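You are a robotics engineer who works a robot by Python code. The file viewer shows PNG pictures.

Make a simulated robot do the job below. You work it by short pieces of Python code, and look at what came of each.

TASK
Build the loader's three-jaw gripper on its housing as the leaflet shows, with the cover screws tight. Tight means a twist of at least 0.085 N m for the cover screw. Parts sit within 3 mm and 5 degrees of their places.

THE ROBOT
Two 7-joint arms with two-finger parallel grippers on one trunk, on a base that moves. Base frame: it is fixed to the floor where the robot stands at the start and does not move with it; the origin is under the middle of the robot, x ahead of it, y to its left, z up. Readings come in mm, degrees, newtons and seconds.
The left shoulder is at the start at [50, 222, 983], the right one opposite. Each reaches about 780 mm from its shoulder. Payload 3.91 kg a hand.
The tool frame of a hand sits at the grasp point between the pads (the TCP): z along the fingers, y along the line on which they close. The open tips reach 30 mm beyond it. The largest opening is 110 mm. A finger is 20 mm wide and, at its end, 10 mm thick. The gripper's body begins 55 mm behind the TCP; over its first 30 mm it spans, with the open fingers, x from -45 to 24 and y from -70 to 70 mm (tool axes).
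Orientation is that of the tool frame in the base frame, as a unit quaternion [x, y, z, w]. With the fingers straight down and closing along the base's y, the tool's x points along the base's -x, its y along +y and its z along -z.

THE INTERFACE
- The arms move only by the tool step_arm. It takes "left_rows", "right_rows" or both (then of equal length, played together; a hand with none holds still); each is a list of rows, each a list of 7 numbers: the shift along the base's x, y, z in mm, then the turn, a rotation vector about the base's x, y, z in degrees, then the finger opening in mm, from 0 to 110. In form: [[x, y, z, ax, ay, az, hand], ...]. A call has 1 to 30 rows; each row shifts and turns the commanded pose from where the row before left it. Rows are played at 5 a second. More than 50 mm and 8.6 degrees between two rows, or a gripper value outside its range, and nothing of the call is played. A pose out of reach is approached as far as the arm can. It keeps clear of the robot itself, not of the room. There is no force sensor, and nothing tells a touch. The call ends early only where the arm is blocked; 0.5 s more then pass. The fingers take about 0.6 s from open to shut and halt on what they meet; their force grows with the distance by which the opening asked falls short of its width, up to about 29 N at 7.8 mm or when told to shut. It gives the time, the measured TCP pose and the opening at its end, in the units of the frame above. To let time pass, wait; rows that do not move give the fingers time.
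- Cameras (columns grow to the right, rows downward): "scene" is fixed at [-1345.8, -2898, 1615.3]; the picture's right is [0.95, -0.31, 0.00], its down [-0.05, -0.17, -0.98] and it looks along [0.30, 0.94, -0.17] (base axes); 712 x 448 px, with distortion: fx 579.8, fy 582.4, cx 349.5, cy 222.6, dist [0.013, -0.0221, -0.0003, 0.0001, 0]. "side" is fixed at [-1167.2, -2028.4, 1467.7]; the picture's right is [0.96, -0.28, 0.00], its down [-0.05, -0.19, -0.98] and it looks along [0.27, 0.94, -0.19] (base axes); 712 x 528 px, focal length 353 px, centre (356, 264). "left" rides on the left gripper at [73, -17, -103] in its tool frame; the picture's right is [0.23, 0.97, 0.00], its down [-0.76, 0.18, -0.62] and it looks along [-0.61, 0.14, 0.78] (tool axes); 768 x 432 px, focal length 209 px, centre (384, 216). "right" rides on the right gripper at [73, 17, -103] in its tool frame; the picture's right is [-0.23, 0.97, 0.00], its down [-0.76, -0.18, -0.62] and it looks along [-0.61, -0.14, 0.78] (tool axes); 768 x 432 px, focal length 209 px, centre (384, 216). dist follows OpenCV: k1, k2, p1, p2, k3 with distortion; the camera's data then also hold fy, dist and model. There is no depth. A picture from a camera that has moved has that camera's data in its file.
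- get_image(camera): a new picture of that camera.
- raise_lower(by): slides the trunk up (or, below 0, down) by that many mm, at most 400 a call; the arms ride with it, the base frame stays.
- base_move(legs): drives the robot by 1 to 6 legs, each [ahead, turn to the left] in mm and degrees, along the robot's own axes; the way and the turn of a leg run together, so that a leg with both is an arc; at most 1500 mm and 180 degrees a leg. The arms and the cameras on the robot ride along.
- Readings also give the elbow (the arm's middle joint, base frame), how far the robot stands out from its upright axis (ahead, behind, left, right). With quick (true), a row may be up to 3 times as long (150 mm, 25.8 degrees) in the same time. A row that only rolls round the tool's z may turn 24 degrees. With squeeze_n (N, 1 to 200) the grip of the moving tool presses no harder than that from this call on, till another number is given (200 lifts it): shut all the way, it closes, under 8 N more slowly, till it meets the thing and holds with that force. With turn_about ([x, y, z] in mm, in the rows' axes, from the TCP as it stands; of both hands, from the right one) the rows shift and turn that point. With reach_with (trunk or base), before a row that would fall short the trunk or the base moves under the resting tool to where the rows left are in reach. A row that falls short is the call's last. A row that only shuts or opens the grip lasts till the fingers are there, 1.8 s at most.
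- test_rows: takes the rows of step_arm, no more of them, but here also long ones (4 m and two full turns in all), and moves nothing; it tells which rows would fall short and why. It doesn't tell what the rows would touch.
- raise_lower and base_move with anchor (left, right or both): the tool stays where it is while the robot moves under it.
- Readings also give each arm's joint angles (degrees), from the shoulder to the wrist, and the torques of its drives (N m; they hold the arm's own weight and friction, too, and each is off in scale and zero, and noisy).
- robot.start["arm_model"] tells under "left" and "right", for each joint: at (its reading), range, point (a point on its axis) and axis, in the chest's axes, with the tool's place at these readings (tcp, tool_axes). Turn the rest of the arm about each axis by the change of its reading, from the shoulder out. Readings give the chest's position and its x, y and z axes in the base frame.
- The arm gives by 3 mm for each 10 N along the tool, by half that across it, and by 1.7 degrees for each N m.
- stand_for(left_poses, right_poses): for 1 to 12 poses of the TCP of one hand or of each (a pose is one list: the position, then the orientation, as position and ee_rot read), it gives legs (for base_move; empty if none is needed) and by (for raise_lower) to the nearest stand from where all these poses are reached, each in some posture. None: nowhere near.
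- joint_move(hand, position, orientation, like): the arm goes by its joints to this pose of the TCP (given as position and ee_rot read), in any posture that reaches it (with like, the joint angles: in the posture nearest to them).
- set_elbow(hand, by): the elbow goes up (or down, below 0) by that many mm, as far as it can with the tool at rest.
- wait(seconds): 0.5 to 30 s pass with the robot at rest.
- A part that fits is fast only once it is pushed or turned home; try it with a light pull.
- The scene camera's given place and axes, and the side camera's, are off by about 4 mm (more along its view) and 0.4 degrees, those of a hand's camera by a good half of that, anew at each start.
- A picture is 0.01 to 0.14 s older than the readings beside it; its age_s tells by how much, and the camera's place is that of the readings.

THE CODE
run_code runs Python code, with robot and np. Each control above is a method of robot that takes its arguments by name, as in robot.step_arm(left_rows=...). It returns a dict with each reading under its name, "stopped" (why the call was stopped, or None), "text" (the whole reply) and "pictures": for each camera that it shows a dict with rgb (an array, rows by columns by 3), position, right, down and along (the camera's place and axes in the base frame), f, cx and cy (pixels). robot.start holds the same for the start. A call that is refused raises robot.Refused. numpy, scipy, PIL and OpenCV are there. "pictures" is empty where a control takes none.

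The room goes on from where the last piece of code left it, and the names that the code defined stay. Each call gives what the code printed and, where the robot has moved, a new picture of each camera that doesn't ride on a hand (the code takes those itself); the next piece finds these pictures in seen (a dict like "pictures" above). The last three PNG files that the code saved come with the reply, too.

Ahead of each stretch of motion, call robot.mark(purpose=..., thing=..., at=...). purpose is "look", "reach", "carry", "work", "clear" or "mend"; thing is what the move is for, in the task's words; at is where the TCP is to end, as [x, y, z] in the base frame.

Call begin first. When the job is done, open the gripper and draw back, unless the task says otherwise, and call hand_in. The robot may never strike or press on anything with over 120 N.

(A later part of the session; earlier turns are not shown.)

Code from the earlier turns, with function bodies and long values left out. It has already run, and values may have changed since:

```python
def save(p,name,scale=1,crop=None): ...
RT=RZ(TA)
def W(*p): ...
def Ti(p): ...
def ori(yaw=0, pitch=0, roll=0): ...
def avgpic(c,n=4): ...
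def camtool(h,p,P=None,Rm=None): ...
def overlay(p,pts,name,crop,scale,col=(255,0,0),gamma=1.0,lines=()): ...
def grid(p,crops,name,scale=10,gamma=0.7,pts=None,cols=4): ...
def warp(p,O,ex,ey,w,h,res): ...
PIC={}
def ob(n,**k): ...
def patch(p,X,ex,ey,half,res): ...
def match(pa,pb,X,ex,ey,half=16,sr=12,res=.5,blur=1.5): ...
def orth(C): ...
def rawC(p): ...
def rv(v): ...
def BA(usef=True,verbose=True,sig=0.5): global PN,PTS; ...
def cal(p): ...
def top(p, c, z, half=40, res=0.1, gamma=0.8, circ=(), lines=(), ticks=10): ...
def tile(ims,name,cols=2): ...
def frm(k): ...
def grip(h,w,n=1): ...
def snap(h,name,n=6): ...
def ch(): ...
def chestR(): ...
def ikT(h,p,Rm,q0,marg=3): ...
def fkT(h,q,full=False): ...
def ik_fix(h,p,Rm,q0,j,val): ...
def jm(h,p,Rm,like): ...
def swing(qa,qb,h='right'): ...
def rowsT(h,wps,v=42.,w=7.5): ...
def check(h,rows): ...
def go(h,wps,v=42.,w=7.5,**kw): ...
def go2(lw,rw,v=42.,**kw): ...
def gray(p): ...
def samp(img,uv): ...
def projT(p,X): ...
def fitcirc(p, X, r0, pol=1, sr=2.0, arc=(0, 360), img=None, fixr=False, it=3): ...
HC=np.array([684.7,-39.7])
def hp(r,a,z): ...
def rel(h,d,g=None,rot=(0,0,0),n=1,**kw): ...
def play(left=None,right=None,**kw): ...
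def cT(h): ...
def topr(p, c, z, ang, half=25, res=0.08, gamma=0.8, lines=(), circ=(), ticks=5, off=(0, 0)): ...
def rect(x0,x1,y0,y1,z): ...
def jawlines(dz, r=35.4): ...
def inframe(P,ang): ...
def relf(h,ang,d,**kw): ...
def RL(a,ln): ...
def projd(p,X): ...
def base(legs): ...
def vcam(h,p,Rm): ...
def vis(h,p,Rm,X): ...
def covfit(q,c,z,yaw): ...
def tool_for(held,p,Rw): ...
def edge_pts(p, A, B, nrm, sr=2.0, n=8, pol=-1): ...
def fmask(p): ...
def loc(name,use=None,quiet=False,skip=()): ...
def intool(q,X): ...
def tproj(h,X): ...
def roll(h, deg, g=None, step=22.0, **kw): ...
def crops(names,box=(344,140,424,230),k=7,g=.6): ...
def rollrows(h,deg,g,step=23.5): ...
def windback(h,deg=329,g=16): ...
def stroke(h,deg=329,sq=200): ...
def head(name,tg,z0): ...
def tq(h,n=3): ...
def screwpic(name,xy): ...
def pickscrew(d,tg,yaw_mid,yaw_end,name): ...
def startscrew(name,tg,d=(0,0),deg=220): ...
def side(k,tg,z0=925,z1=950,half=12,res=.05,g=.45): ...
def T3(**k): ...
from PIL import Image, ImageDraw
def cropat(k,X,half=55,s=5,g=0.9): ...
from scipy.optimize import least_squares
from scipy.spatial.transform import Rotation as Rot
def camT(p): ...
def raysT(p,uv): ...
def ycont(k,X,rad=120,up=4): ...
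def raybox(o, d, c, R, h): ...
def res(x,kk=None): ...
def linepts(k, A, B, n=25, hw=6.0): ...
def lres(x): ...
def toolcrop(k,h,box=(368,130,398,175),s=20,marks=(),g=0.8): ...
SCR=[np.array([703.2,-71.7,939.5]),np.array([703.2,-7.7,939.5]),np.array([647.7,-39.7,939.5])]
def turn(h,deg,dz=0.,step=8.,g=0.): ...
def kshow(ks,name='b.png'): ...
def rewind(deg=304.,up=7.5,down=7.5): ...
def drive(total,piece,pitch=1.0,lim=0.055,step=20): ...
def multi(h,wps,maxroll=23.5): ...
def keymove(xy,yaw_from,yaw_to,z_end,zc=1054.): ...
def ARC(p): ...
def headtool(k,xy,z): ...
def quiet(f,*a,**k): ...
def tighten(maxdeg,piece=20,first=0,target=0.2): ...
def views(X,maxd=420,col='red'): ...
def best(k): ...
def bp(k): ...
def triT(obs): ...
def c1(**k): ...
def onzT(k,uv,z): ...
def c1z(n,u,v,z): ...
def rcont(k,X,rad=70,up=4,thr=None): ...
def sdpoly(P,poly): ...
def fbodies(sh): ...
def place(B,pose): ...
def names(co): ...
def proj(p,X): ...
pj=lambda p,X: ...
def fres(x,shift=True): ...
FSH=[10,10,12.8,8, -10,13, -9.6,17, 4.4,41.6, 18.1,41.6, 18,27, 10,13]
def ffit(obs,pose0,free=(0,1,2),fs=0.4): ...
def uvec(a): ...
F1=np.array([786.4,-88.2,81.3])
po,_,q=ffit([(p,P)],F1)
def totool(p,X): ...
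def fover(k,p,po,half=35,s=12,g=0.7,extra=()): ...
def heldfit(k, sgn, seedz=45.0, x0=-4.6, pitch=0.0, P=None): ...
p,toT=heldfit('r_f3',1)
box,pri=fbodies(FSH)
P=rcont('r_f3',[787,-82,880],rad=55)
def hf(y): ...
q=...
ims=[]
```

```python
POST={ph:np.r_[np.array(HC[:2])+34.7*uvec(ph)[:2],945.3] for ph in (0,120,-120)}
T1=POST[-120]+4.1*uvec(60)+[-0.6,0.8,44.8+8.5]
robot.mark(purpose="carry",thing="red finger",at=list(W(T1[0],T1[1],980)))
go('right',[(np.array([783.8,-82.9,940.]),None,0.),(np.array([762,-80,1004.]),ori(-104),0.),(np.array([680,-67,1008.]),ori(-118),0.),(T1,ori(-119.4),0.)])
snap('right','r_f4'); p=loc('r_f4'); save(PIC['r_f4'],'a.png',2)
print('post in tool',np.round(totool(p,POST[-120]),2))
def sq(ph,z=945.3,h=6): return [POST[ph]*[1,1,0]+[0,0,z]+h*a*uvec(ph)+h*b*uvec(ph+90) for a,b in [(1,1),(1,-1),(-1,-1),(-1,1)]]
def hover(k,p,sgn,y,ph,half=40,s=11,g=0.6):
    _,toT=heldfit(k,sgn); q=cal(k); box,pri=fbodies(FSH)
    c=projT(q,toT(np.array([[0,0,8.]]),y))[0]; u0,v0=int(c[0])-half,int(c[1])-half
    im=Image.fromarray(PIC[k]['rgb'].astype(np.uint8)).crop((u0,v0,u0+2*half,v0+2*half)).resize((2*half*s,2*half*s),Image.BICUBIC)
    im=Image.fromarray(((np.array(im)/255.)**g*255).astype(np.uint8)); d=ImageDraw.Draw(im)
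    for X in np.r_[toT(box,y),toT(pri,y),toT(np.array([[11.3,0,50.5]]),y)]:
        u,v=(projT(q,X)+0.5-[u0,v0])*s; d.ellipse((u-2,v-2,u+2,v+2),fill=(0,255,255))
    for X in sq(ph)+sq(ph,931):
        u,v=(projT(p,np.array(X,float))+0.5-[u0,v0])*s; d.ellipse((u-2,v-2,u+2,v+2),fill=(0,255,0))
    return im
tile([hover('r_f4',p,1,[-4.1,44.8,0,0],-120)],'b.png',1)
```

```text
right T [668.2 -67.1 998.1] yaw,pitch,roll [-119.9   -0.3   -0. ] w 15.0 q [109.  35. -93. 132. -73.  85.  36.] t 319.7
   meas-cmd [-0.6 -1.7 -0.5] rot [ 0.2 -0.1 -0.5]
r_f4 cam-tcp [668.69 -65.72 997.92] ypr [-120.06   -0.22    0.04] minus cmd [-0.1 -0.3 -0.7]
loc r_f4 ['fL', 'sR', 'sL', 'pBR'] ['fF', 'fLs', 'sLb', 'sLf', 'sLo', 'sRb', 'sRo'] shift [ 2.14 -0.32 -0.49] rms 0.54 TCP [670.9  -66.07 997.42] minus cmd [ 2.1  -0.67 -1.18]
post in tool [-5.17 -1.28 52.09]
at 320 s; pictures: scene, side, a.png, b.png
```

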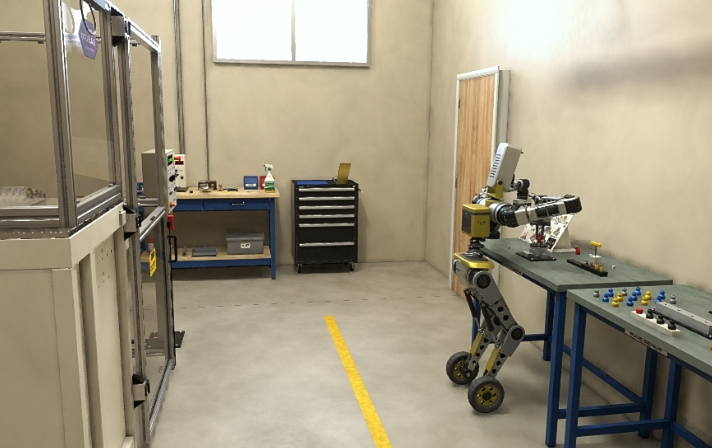

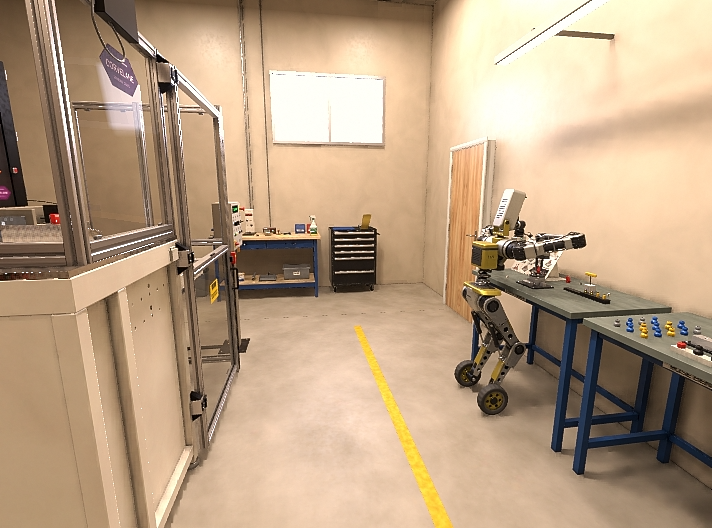

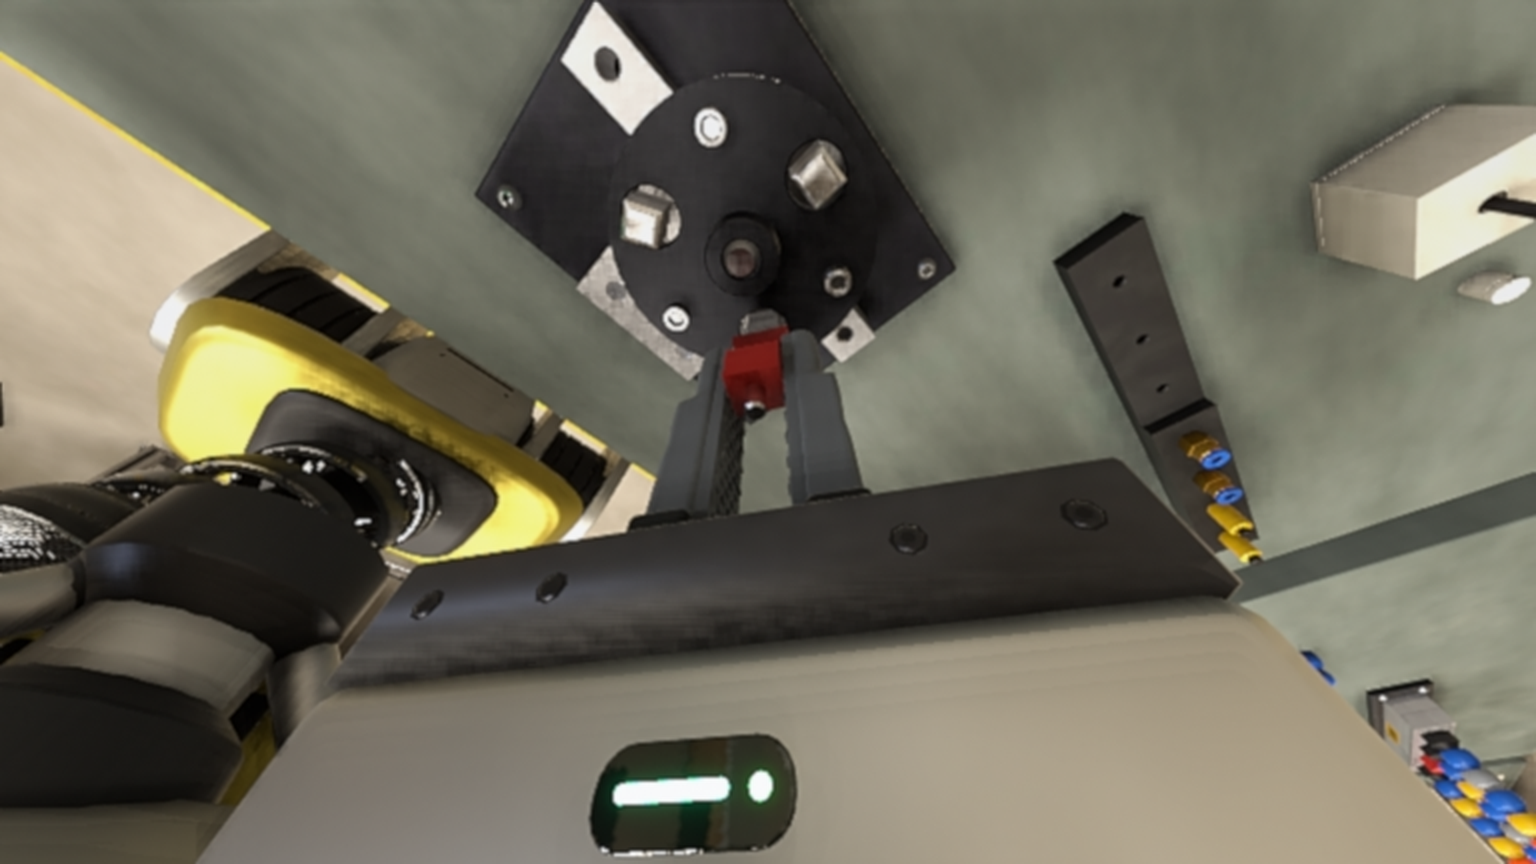

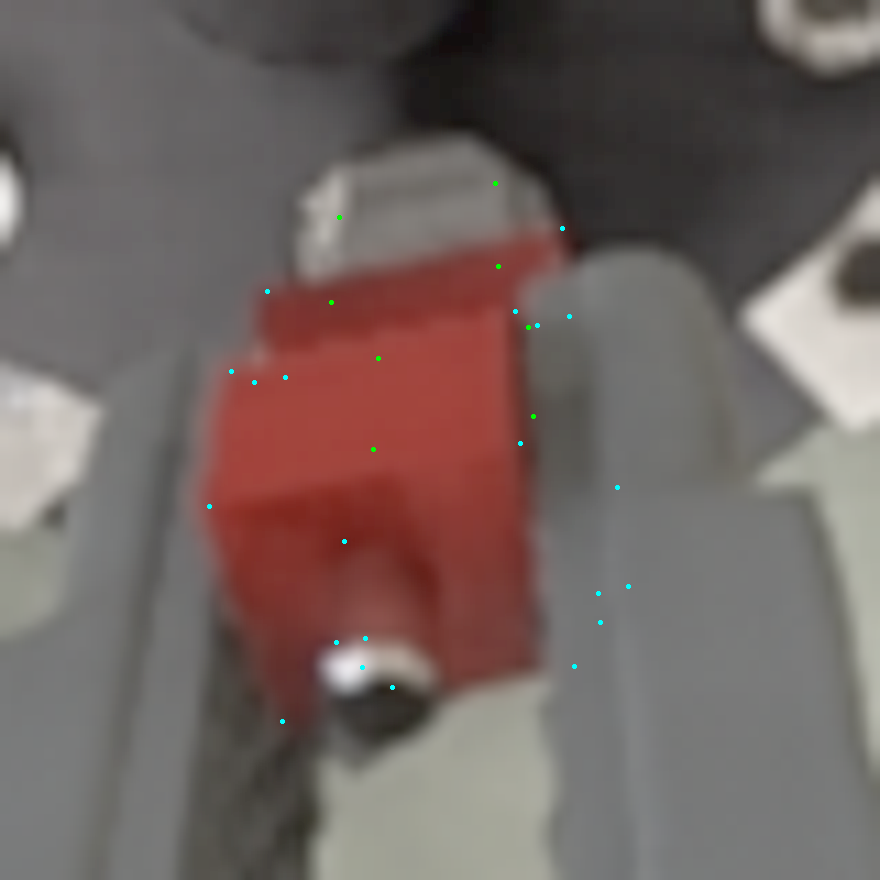

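```python
def feats(k,p=None):
    p=p or loc(k,quiet=True); out=[]
    for nm,X,r_ in [('rod',np.r_[HC[:2],947.],6.),('s1',np.r_[SCR[0][:2],936.8],5),('s2',np.r_[SCR[1][:2],936.8],5),('s3',np.r_[SCR[2][:2],936.8],5)]:
        try:
            c=fitcirc(p,X,r_,pol=-1,sr=1.5); out.append((nm,np.round(c[0]-X,2)[:2],round(c[1],2),round(c[2],2),round(c[3])))
        except Exception as e: pass
    for o_ in out: print('  ',o_)
feats('r_f4')
def posts(k,p,phs,name='a.png',z=945.3):
    ims=[]
    for ph in phs:
        c=POST[ph][:2]; im=top(p,c,z,half=10,res=0.04,ticks=5); im=im if isinstance(im,Image.Image) else Image.fromarray(im)
        q=sq(ph); d=ImageDraw.Draw(im); d.line([((c[1]-q_[1]+10)/0.04,(c[0]-q_[0]+10)/0.04) for q_ in q+q[:1]],fill=(0,255,0)); ims.append(im)
    tile(ims,name,len(ims))
posts('r_f4',p,(0,120))
```

```text
('rod', array([ 0.86, -0.07]), np.float64(6.14), 0.83, 40)
   ('s1', array([ 0.04, -0.46]), np.float64(4.94), 0.81, 66)
   ('s2', array([-0.04, -0.07]), np.float64(4.79), 1.0, 169)
   ('s3', array([-0.23, -0.14]), np.float64(4.95), 1.0, 126)
at 320 s; pictures: a.png
```

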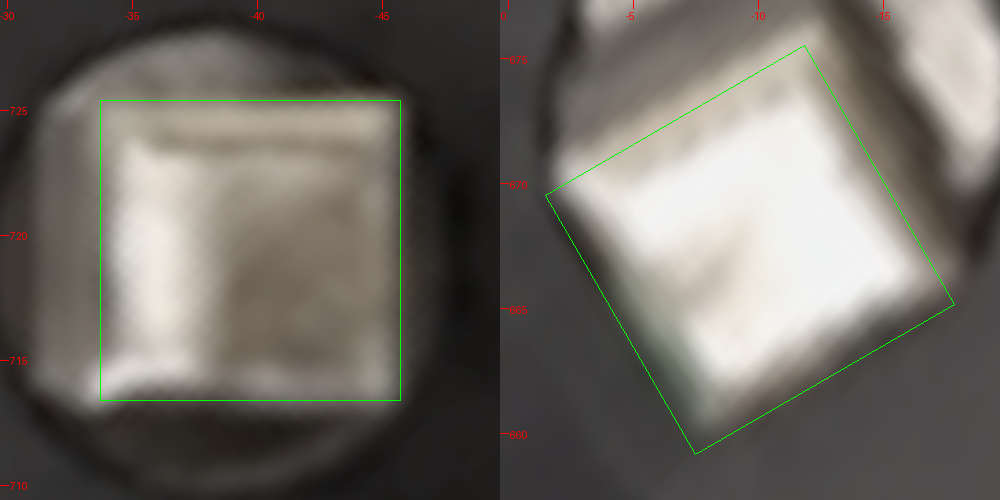

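```python
c0=cT('right')+[-0.9,-0.55,0]
go('right',[(c0+[0,0,-4],None,0.),(c0+[0,0,-11.5],None,0.)],v=4)
snap('right','r_f5'); p=loc('r_f5'); print('post in tool',np.round(totool(p,POST[-120]),2))
tile([hover('r_f5',p,1,[-4.1,44.8,-0.4,0],-120)],'b.png',1)
```

```text
right T [668.5 -67.6 986.6] yaw,pitch,roll [-119.9   -0.3   -0. ] w 15.0 q [108.  35. -94. 133. -76.  84.  37.] t 320.8
   meas-cmd [ 0.6 -1.7 -0.5] rot [ 0.2 -0.1 -0.5]
r_f5 cam-tcp [667.35 -66.48 985.99] ypr [-120.08   -0.2    -0.09] minus cmd [-0.5 -0.5 -1.1]
loc r_f5 ['sR', 'sL', 'pFL'] ['fF', 'fLs', 'sLb', 'sLf', 'sLo', 'sRb', 'sRo'] shift [ 1.89 -0.13 -0.87] rms 0.57 TCP [669.38 -66.71 985.1 ] minus cmd [ 1.48 -0.76 -2.  ]
post in tool [-3.79 -0.2  39.78]
at 321 s; pictures: scene, side, b.png
```

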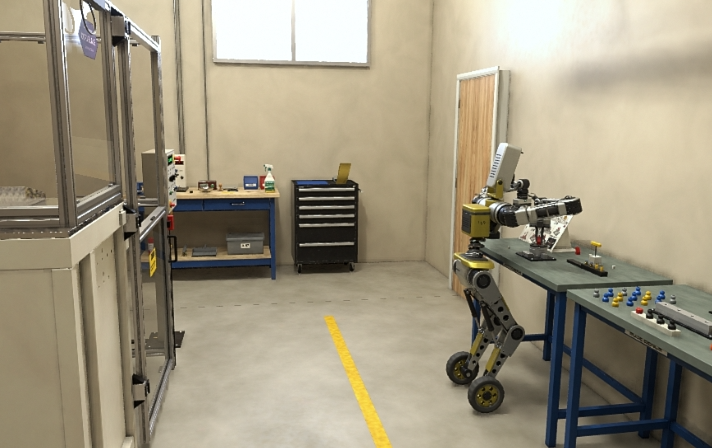

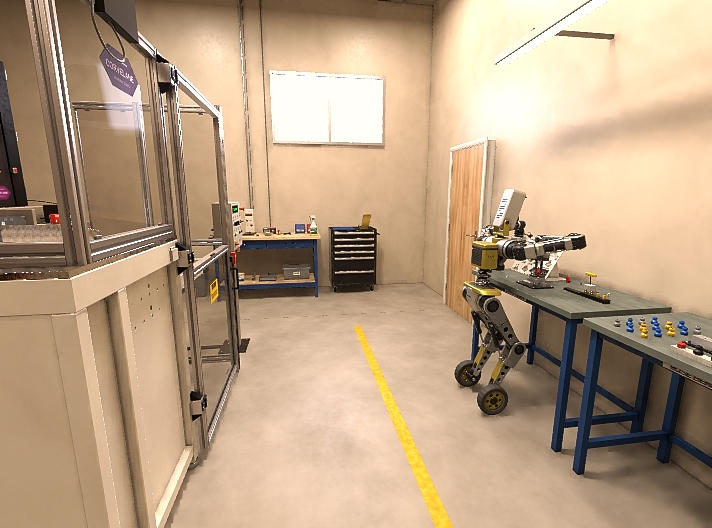

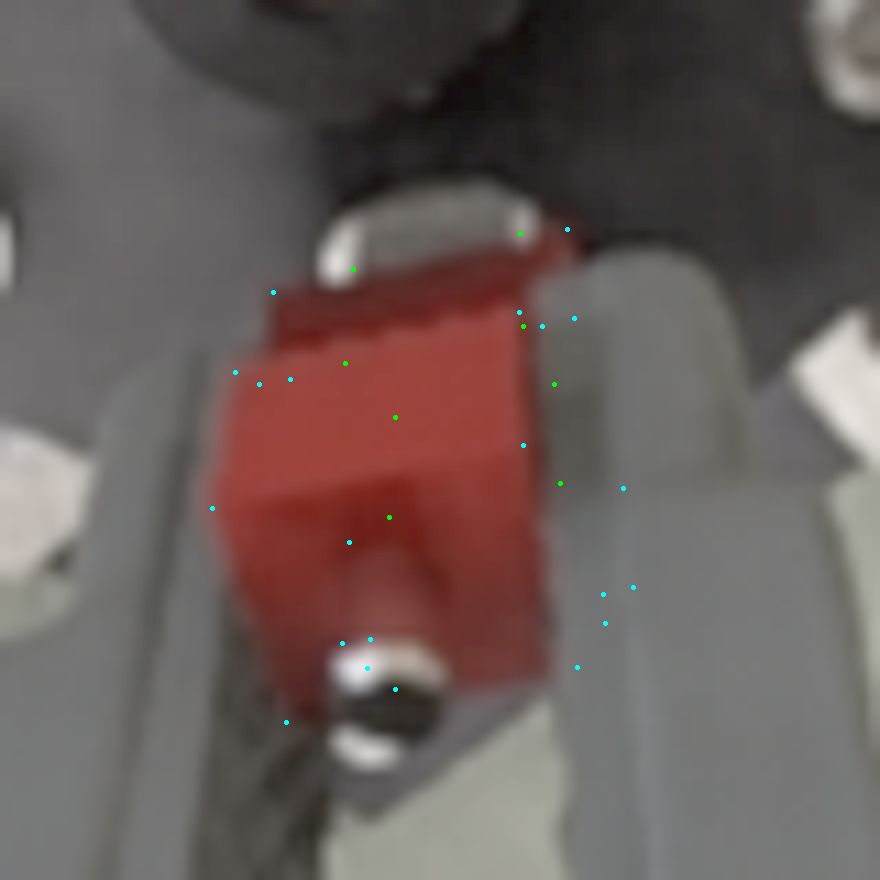

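```python
robot.mark(purpose="work",thing="red finger",at=list(W(669,-66.5,977)))
go('right',[(cT('right')+[0,0,-9.],None,0.)],v=3)
snap('right','r_f6'); p=loc('r_f6'); print('post in tool',np.round(totool(p,POST[-120]),2))
tile([hover('r_f6',p,1,[-4.1,44.8,-0.4,0],-120)],'b.png',1)
```

```text
right T [668.  -67.2 978. ] yaw,pitch,roll [-119.9   -0.3   -0. ] w 15.0 q [107.  35. -95. 133. -77.  84.  37.] t 322.0
   meas-cmd [ 0.1 -1.2 -0.1] rot [ 0.2 -0.1 -0.5]
r_f6 cam-tcp [667.39 -67.26 977.93] ypr [-119.9    -0.22    0.02] minus cmd [-0.5 -1.3 -0.2]
loc r_f6 ['sR', 'sL', 'pBR'] ['fF', 'fLs', 'sLb', 'sLf', 'sRb', 'sRo'] shift [ 2.22  0.5  -0.76] rms 0.55 TCP [669.61 -66.73 977.14] minus cmd [ 1.71 -0.78 -0.96]
post in tool [-3.88 -0.46 31.83]
at 322 s; pictures: scene, side, b.png
```

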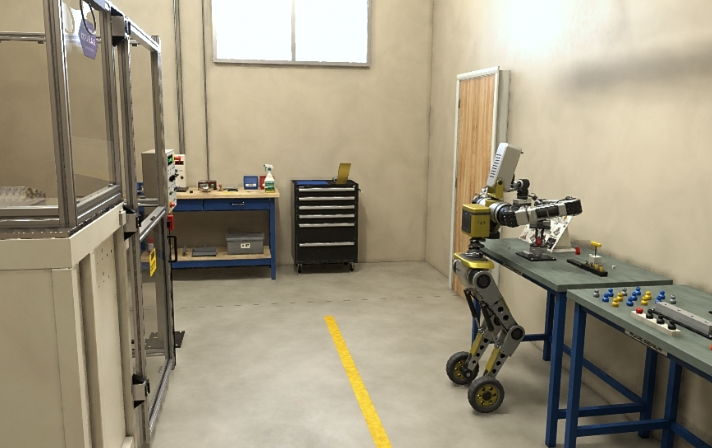

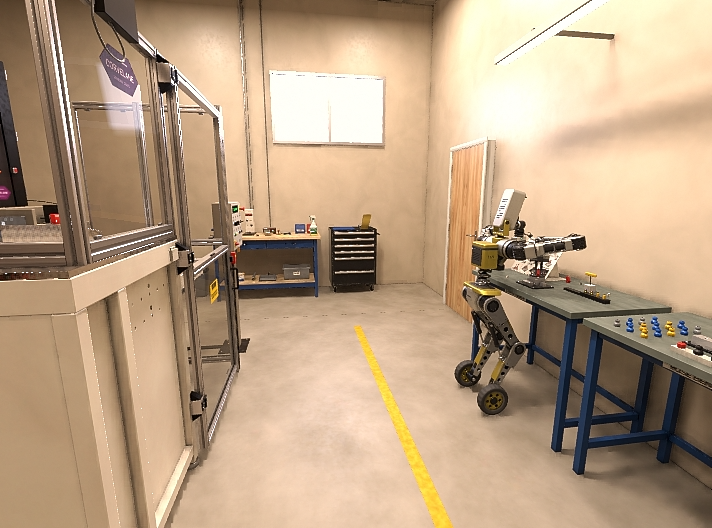

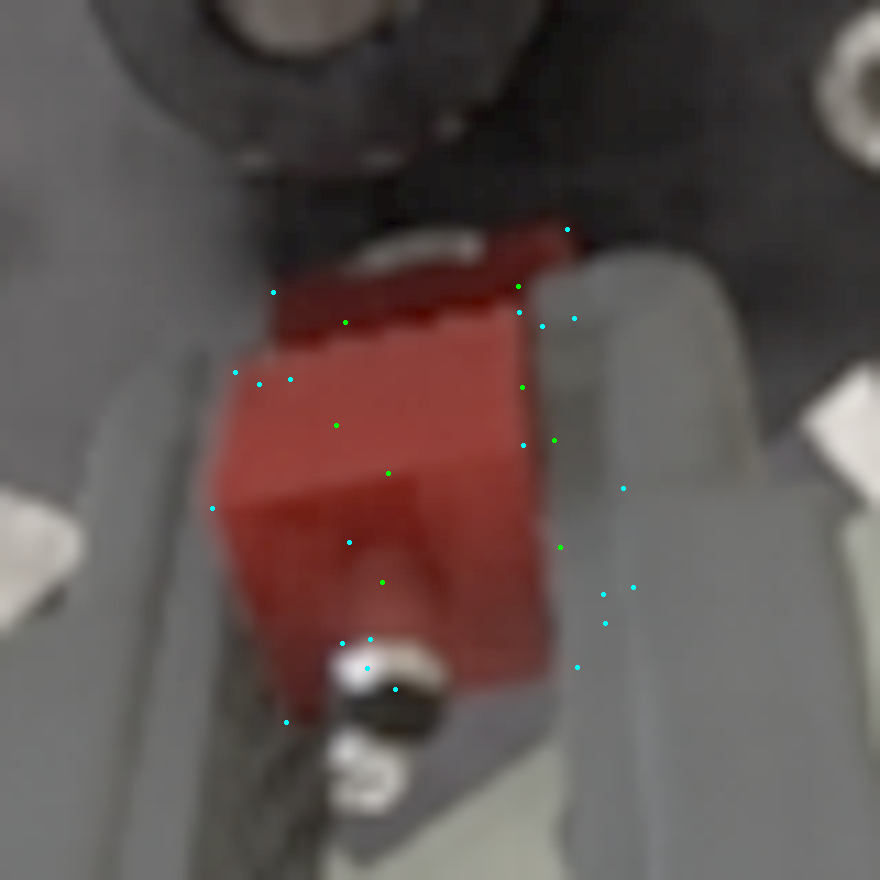

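```python
go('right',[(cT('right')+[0,0,-6.5],None,0.)],v=3.3)
snap('right','r_f7'); p7=loc('r_f7')
go('right',[(cT('right')+[0,0,6.5+2.8],None,0.)],v=4)
snap('right','r_f8'); p8=loc('r_f8')
tile([hover(k,p_,1,[-4.1,44.8,-0.4,0],-120,s=8) for k,p_ in (('r_f7',p7),('r_f8',p8))],'b.png',2)
```

```text
right T [668.8 -67.6 977.5] yaw,pitch,roll [-119.9   -0.4    0. ] w 15.0 q [107.  35. -96. 133. -78.  84.  37.] t 322.8
   meas-cmd [ 0.9 -1.6  5.9] rot [ 0.3 -0.2 -0.5]
r_f7 cam-tcp [667.58 -66.8  976.54] ypr [-120.     -0.35    0.08] minus cmd [-0.3 -0.9  4.9]
loc r_f7 ['sL', 'pFR', 'pBR'] ['fF', 'fLs', 'sLb', 'sLf', 'sRb', 'sRo'] shift [ 1.9   0.1  -0.53] rms 0.51 TCP [669.52 -66.72 975.99] minus cmd [ 1.62 -0.77  4.39]
right T [669.2 -67.7 978. ] yaw,pitch,roll [-119.9   -0.3   -0. ] w 15.0 q [107.  35. -95. 133. -77.  84.  37.] t 323.9
   meas-cmd [ 1.3 -1.8 -2.9] rot [ 0.2 -0.1 -0.5]
r_f8 cam-tcp [667.16 -66.95 977.37] ypr [-119.96   -0.28   -0.05] minus cmd [-0.7 -1.  -3.5]
loc r_f8 ['sR', 'sL', 'pFR', 'pBR'] ['fF', 'fLs', 'sLb', 'sLf', 'sRb', 'sRo'] shift [ 2.7   0.12 -0.68] rms 0.69 TCP [669.91 -66.86 976.67] minus cmd [ 2.01 -0.9  -4.23]
at 324 s; pictures: scene, side, b.png
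```

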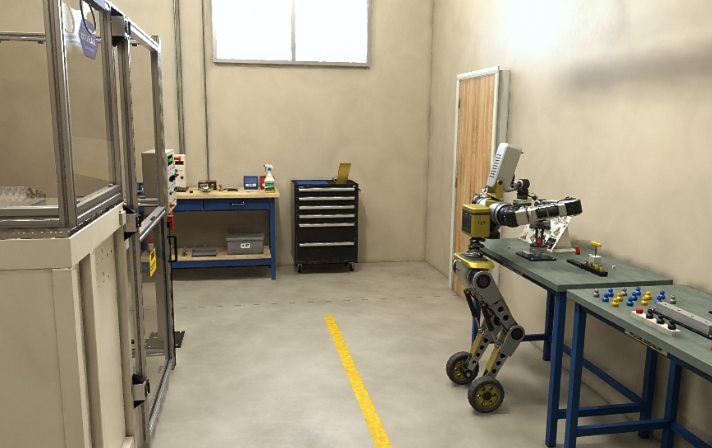

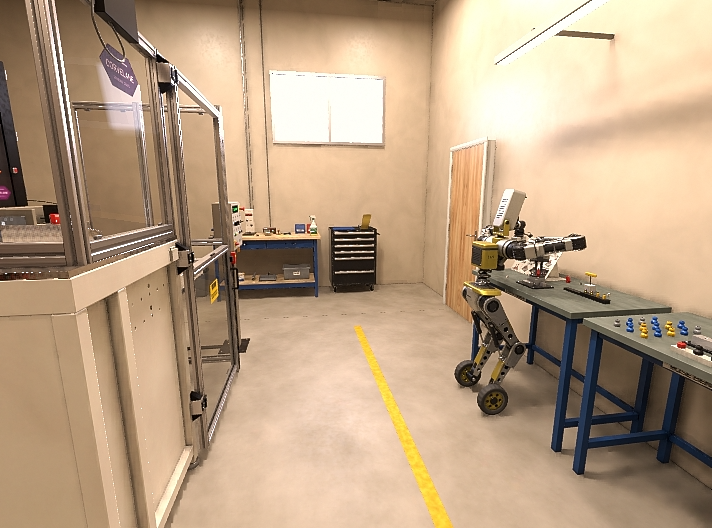

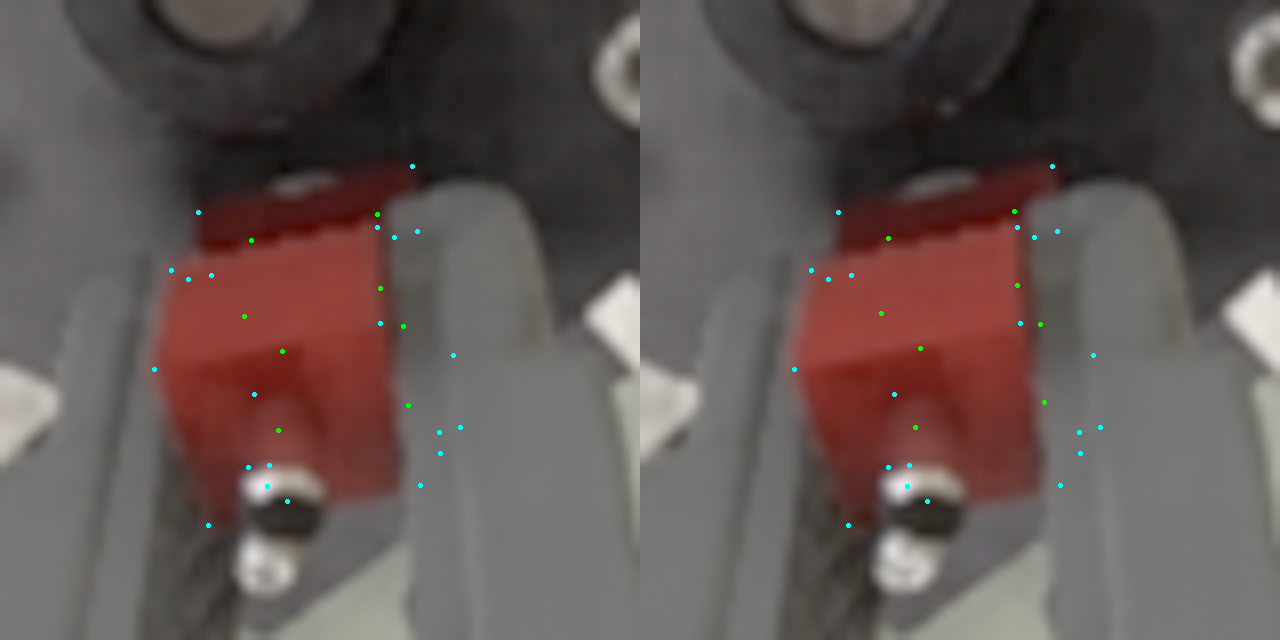

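```python
robot.mark(purpose="clear",thing="red finger",at=list(W(668,-66,1022)))
play(right=[[0,0,-2.8,0,0,0,0.],[0,0,0,0,0,0,28.]])
F2=np.array([956.3,-8.5,87.4]); PIT=12.
def fgrasp(F,pit,z0=857.6,ut=5.,zt=16.7):
    u=uvec(F[2]); zax=np.sin(np.radians(pit))*u+[0,0,-np.cos(np.radians(pit))]
    return np.array([F[0],F[1],z0+zt])+ut*u-29.5*zax
G2=fgrasp(F2,PIT); print(G2)
robot.mark(purpose="reach",thing="red finger",at=list(W(*G2)))
c0=cT('right')
go('right',[(np.array([c0[0],c0[1],1023.]),None,30.),(np.array([760,-70,1024.]),ori(-175),34.),(np.array([880,-45,1000.]),ori(-238,6),36.),(G2+[-1.2,-2,48],ori(F2[2]+0.5,PIT),36.)],w=8.3)
snap('right','r_g1'); p=cal('r_g1'); save(PIC['r_g1'],'a.png',2)
P=rcont('r_g1',[956,-4,880],rad=55); po,_,q=ffit([(p,P)],F2); print(len(P),po,q, Ti(np.array(p['Pt'])))
```

```text
right T [669.4 -67.7 977.3] yaw,pitch,roll [-119.9   -0.4    0. ] w 27.9 q [106.  35. -95. 133. -78.  84.  37.] t 324.6
   meas-cmd [ 1.5 -1.8 -0.8] rot [ 0.3 -0.2 -0.5]
[956.25  -9.63 903.16]
right T [954.5 -12.2 948.5] yaw,pitch,roll [87.3 11.9  0.2] w 36.1 q [  99.   10. -107.   55.  -65.   75.  134.] t 329.3
   meas-cmd [-0.6 -0.6 -2.7] rot [-0.1  0.2 -0.6]
r_g1 cam-tcp [955.91 -12.12 949.05] ypr [87.27 11.79  0.3 ] minus cmd [ 0.9 -0.5 -2.1]
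156 [954.26  -5.53  86.2 ] [0.22 0.45 0.69] [955.91 -12.12 949.05]
at 329 s; pictures: scene, side, a.png
```

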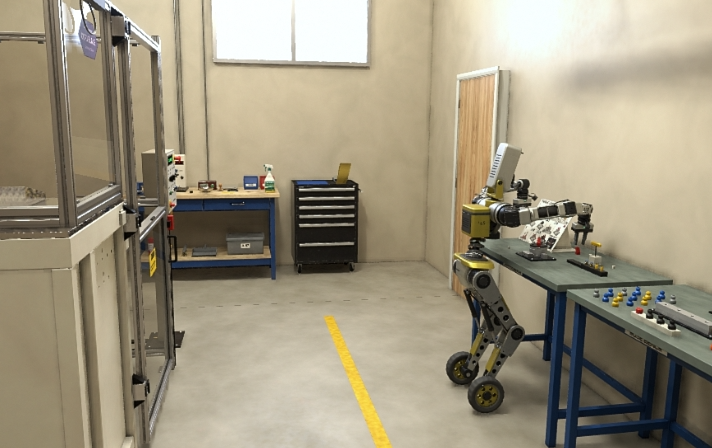

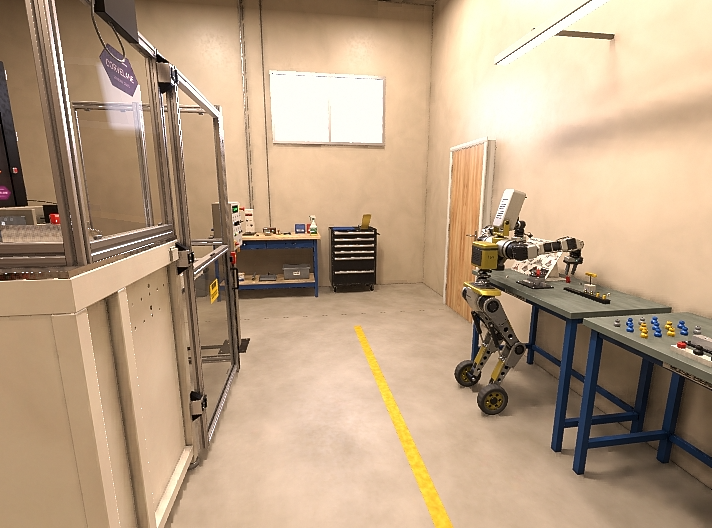

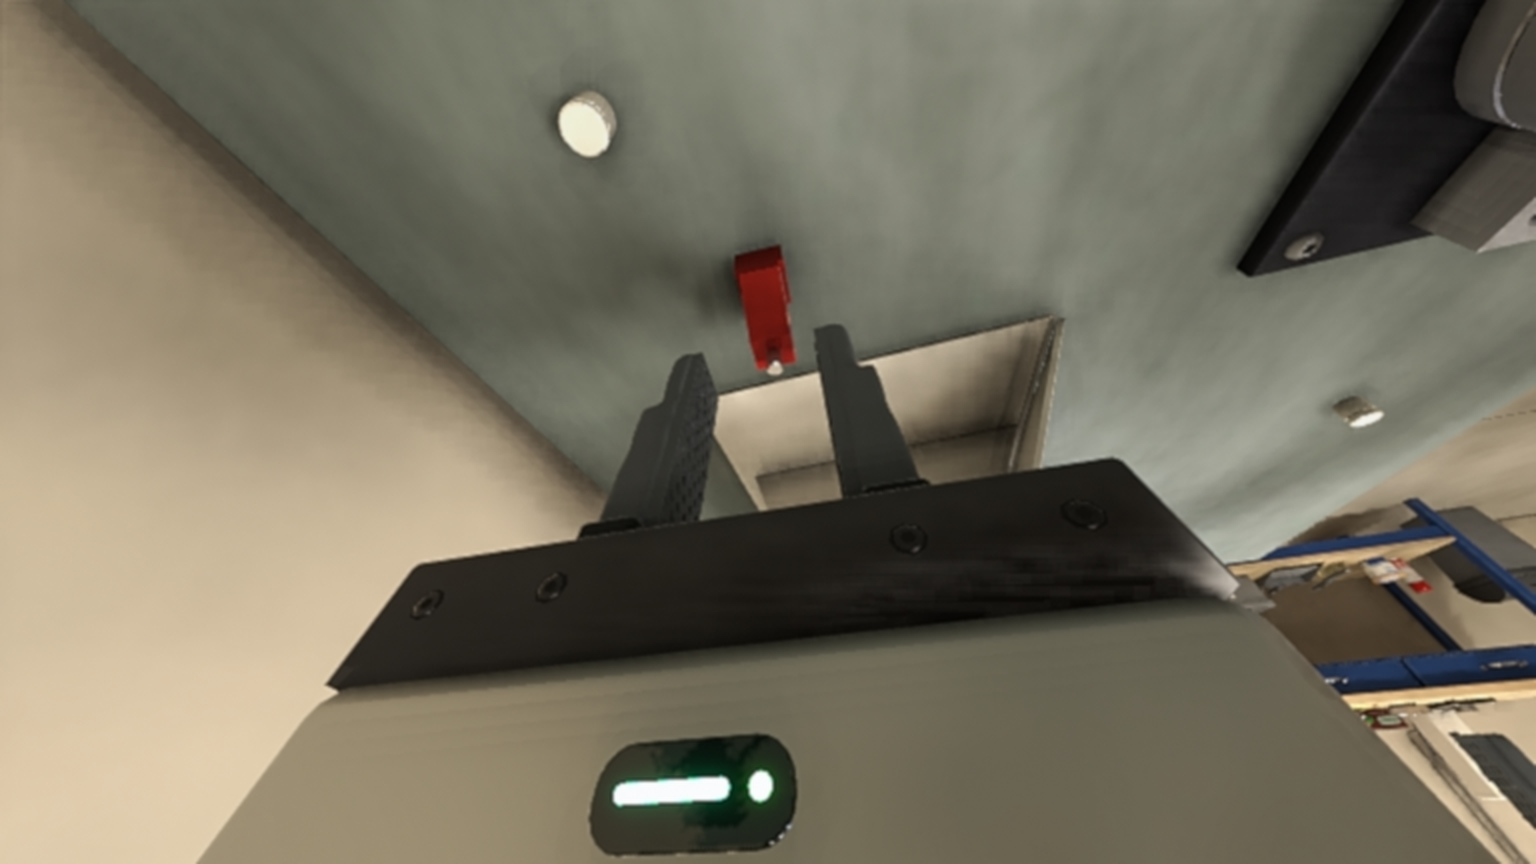

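```python
print(ffit([(p,P)],np.r_[po,857.6],free=(0,1,2,3)))
d=fgrasp(po,PIT)-Ti(np.array(p['Pt'])); print(d)
c0=cT('right')+d
go('right',[(c0+[0,-1.5,30],ori(87.2,PIT),34.),(c0+[0,0,0.8],None,34.)])
snap('right','r_g2'); p=cal('r_g2')
P=rcont('r_g2',[956,-4,880],rad=55); po2,_,q=ffit([(p,P)],po); print(len(P),po2,q, Ti(np.array(p['Pt'])))
print(ffit([(p,P)],np.r_[po2,857.6],free=(0,1,2,3)))
print(fgrasp(po2,PIT)-Ti(np.array(p['Pt'])))
tile([fover('r_g2',p,po2,half=45,s=10)],'a.png',1)
```

```text
(array([954.38,  -4.86,  86.29, 856.35]), np.float64(4.735009116406743), array([0.21, 0.37, 0.72]))
[ -1.72   5.45 -45.89]
right T [953.8  -7.6 904.4] yaw,pitch,roll [86.6 11.9  0.2] w 34.4 q [  95.    9. -108.   55.  -67.   70.  135.] t 330.2
   meas-cmd [ 0.5 -1.4 -1.7] rot [-0.1  0.2 -0.5]
r_g2 cam-tcp [953.34  -6.6  903.32] ypr [86.43 11.88  0.21] minus cmd [ 0.  -0.4 -2.7]
100 [953.33  -5.54  84.73] [0.19 0.41 0.55] [953.34  -6.6  903.32]
(array([953.97,  -4.04,  85.92, 855.55]), np.float64(1.775712869024235), array([0.13, 0.26, 0.42]))
[-0.11 -0.06 -0.16]
at 330 s; pictures: scene, side, a.png
```

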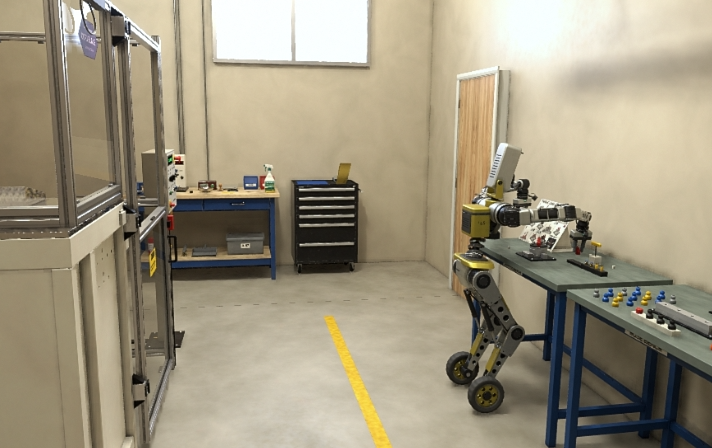

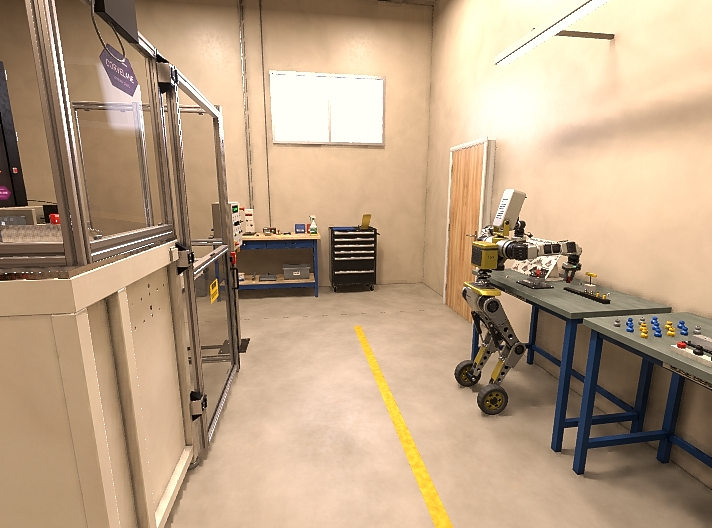

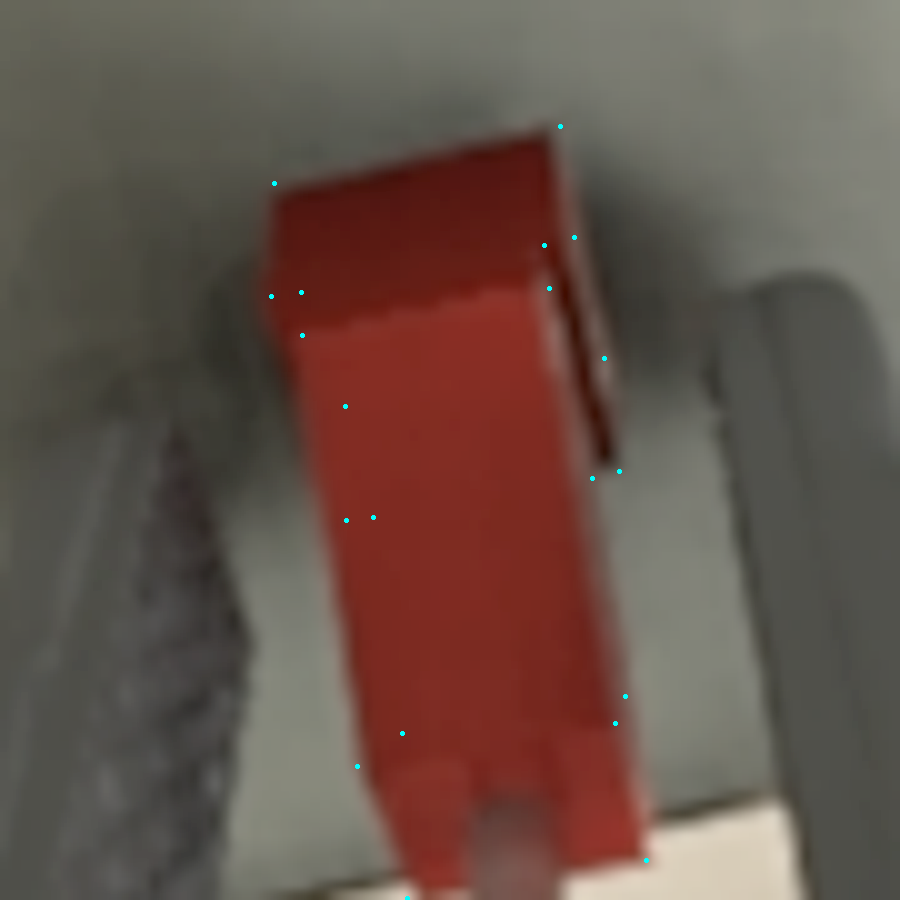

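```python
play(right=[[0,0,0,0,0,0,0.]],squeeze_n=10)
play(right=[[0,0,0,0,0,0,0.]],squeeze_n=200)
snap('right','r_g3')
c0=cT('right')
T2=POST[0]+[1.8,0,46.7+10]+[-1.0,0.8,1.2]
robot.mark(purpose="carry",thing="red finger",at=list(W(T2[0],T2[1],980)))
go('right',[(c0+[0,-4,30],None,0.),(np.array([890,-40,985.]),ori(115,PIT),0.),(np.array([770,-42,1012.]),ori(170,PIT),0.),(T2+[6,0,6],ori(180.5,PIT),0.),(T2,None,0.)],w=8.3)
snap('right','r_g4'); p=loc('r_g4'); save(PIC['r_g4'],'a.png',2); feats('r_g4',p)
print('post in tool',np.round(totool(p,POST[0]),2))
```

```text
right T [954.   -7.6 904.7] yaw,pitch,roll [86.5 11.9  0.2] w 19.4 q [  95.    9. -108.   55.  -67.   70.  135.] t 331.8
   meas-cmd [ 0.6 -1.5 -1.4] rot [-0.1  0.2 -0.6]
right T [953.9  -8.5 904.2] yaw,pitch,roll [86.6 11.8  0.1] w 15.3 q [  95.    9. -108.   55.  -67.   70.  135.] t 332.7
   meas-cmd [ 0.5 -2.3 -1.9] rot [-0.2  0.1 -0.6]
r_g3 cam-tcp [953.78  -6.54 904.33] ypr [86.45 11.75  0.15] minus cmd [ 0.5 -0.4 -1.7]
right T [ 721.1  -41.2 1003.3] yaw,pitch,roll [-179.9   11.8   -0. ] w 15.3 q [108.  28. -97. 111. -63.  88.  81.] t 336.0
   meas-cmd [ 0.9 -2.3  0.1] rot [ 0.  -0.2 -0.4]
r_g4 cam-tcp [ 720.17  -39.32 1003.19] ypr [-179.88   11.89    0.04] minus cmd [-0.  -0.4 -0. ]
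loc r_g4 ['sR', 'sL', 'pFR', 'pBR'] ['sLb', 'sLf', 'sLo', 'sRb', 'sRf', 'sRo'] shift [ 0.64 -0.77 -1.15] rms 0.72 TCP [ 721.49  -40.09 1001.3 ] minus cmd [ 1.29 -1.19 -1.9 ]
   ('s1', array([-0.71, -0.18]), np.float64(4.95), 1.0, 111)
   ('s2', array([-0.57,  0.29]), np.float64(4.96), 0.85, 85)
   ('s3', array([-0.81,  0.37]), np.float64(5.46), 0.23, 1)
post in tool [ 9.03 -0.4  55.31]
at 336 s; pictures: scene, side, a.png
```

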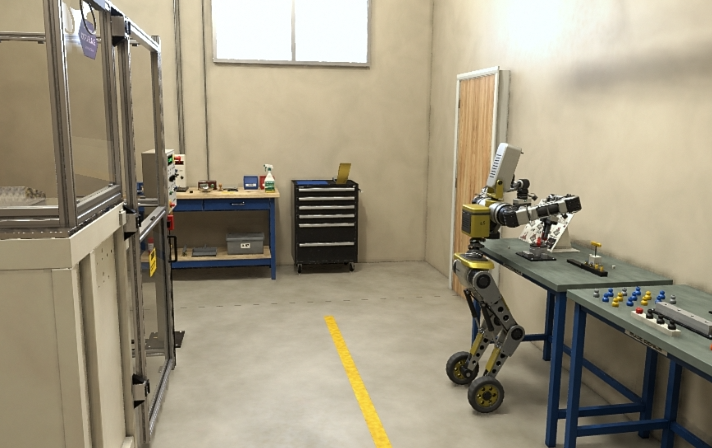

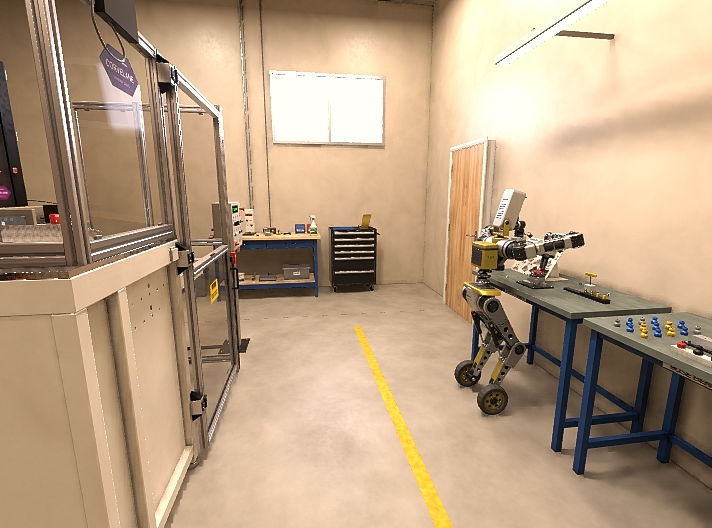

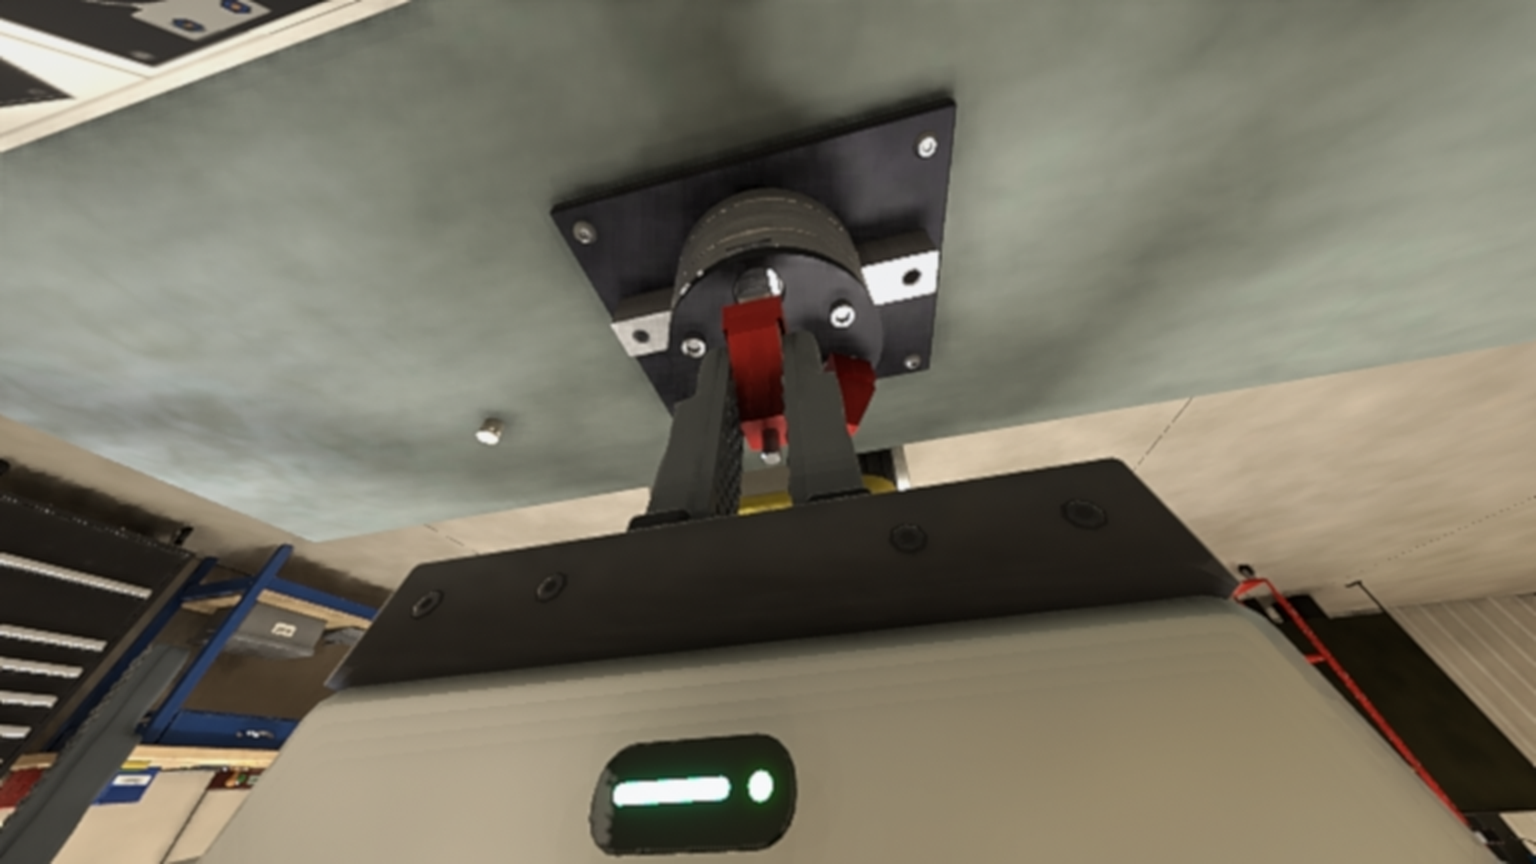

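```python
def place6(B,po):
    R=Rot.from_euler('ZYX',[po[2],po[4] if len(po)>4 else 0,po[5] if len(po)>5 else 0],degrees=True).as_matrix()
    return B@R.T+[po[0],po[1],po[3]]
def fover6(k,p,po,half=50,s=9,g=0.6,extra=()):
    box,pri=fbodies(FSH)
    c=projT(p,place6(np.array([[3,0,22.]]),po)[0]); u0,v0=int(c[0])-half,int(c[1])-half
    im=Image.fromarray(PIC[k]['rgb'].astype(np.uint8)).crop((u0,v0,u0+2*half,v0+2*half)).resize((2*half*s,2*half*s),Image.BICUBIC)
    im=Image.fromarray(((np.array(im)/255.)**g*255).astype(np.uint8)); d=ImageDraw.Draw(im)
    pin=np.array([[11.3+3*np.cos(a),3*np.sin(a),50.5] for a in np.arange(8)*np.pi/4])
    for X in place6(np.r_[box,pri,pin],po):
        u,v=(projT(p,X)+0.5-[u0,v0])*s; d.ellipse((u-2,v-2,u+2,v+2),fill=(0,255,255))
    for X in extra:
        u,v=(projT(p,np.array(X,float))+0.5-[u0,v0])*s; d.ellipse((u-2,v-2,u+2,v+2),fill=(0,255,0))
    d.text((3,3),f'{k} {u0},{v0} s{s}',fill=(255,255,0))
    return im
p3=cal('r_g3'); t3=Ti(np.array(p3['Pt'])); t4=Ti(np.array(p['Pt']))
po3=[*(t3[:2]+1.8*uvec(86.5)[:2]),86.5,t3[2]-46.7,0,0]; po4=[*(t4[:2]+1.8*uvec(180)[:2]),180.1,t4[2]-46.7,0,0]
tile([fover6('r_g3',p3,po3),fover6('r_g4',p,po4,extra=sq(0)+sq(0,931.8))],'a.png',2)
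```

```text
at 336 s; pictures: a.png
```

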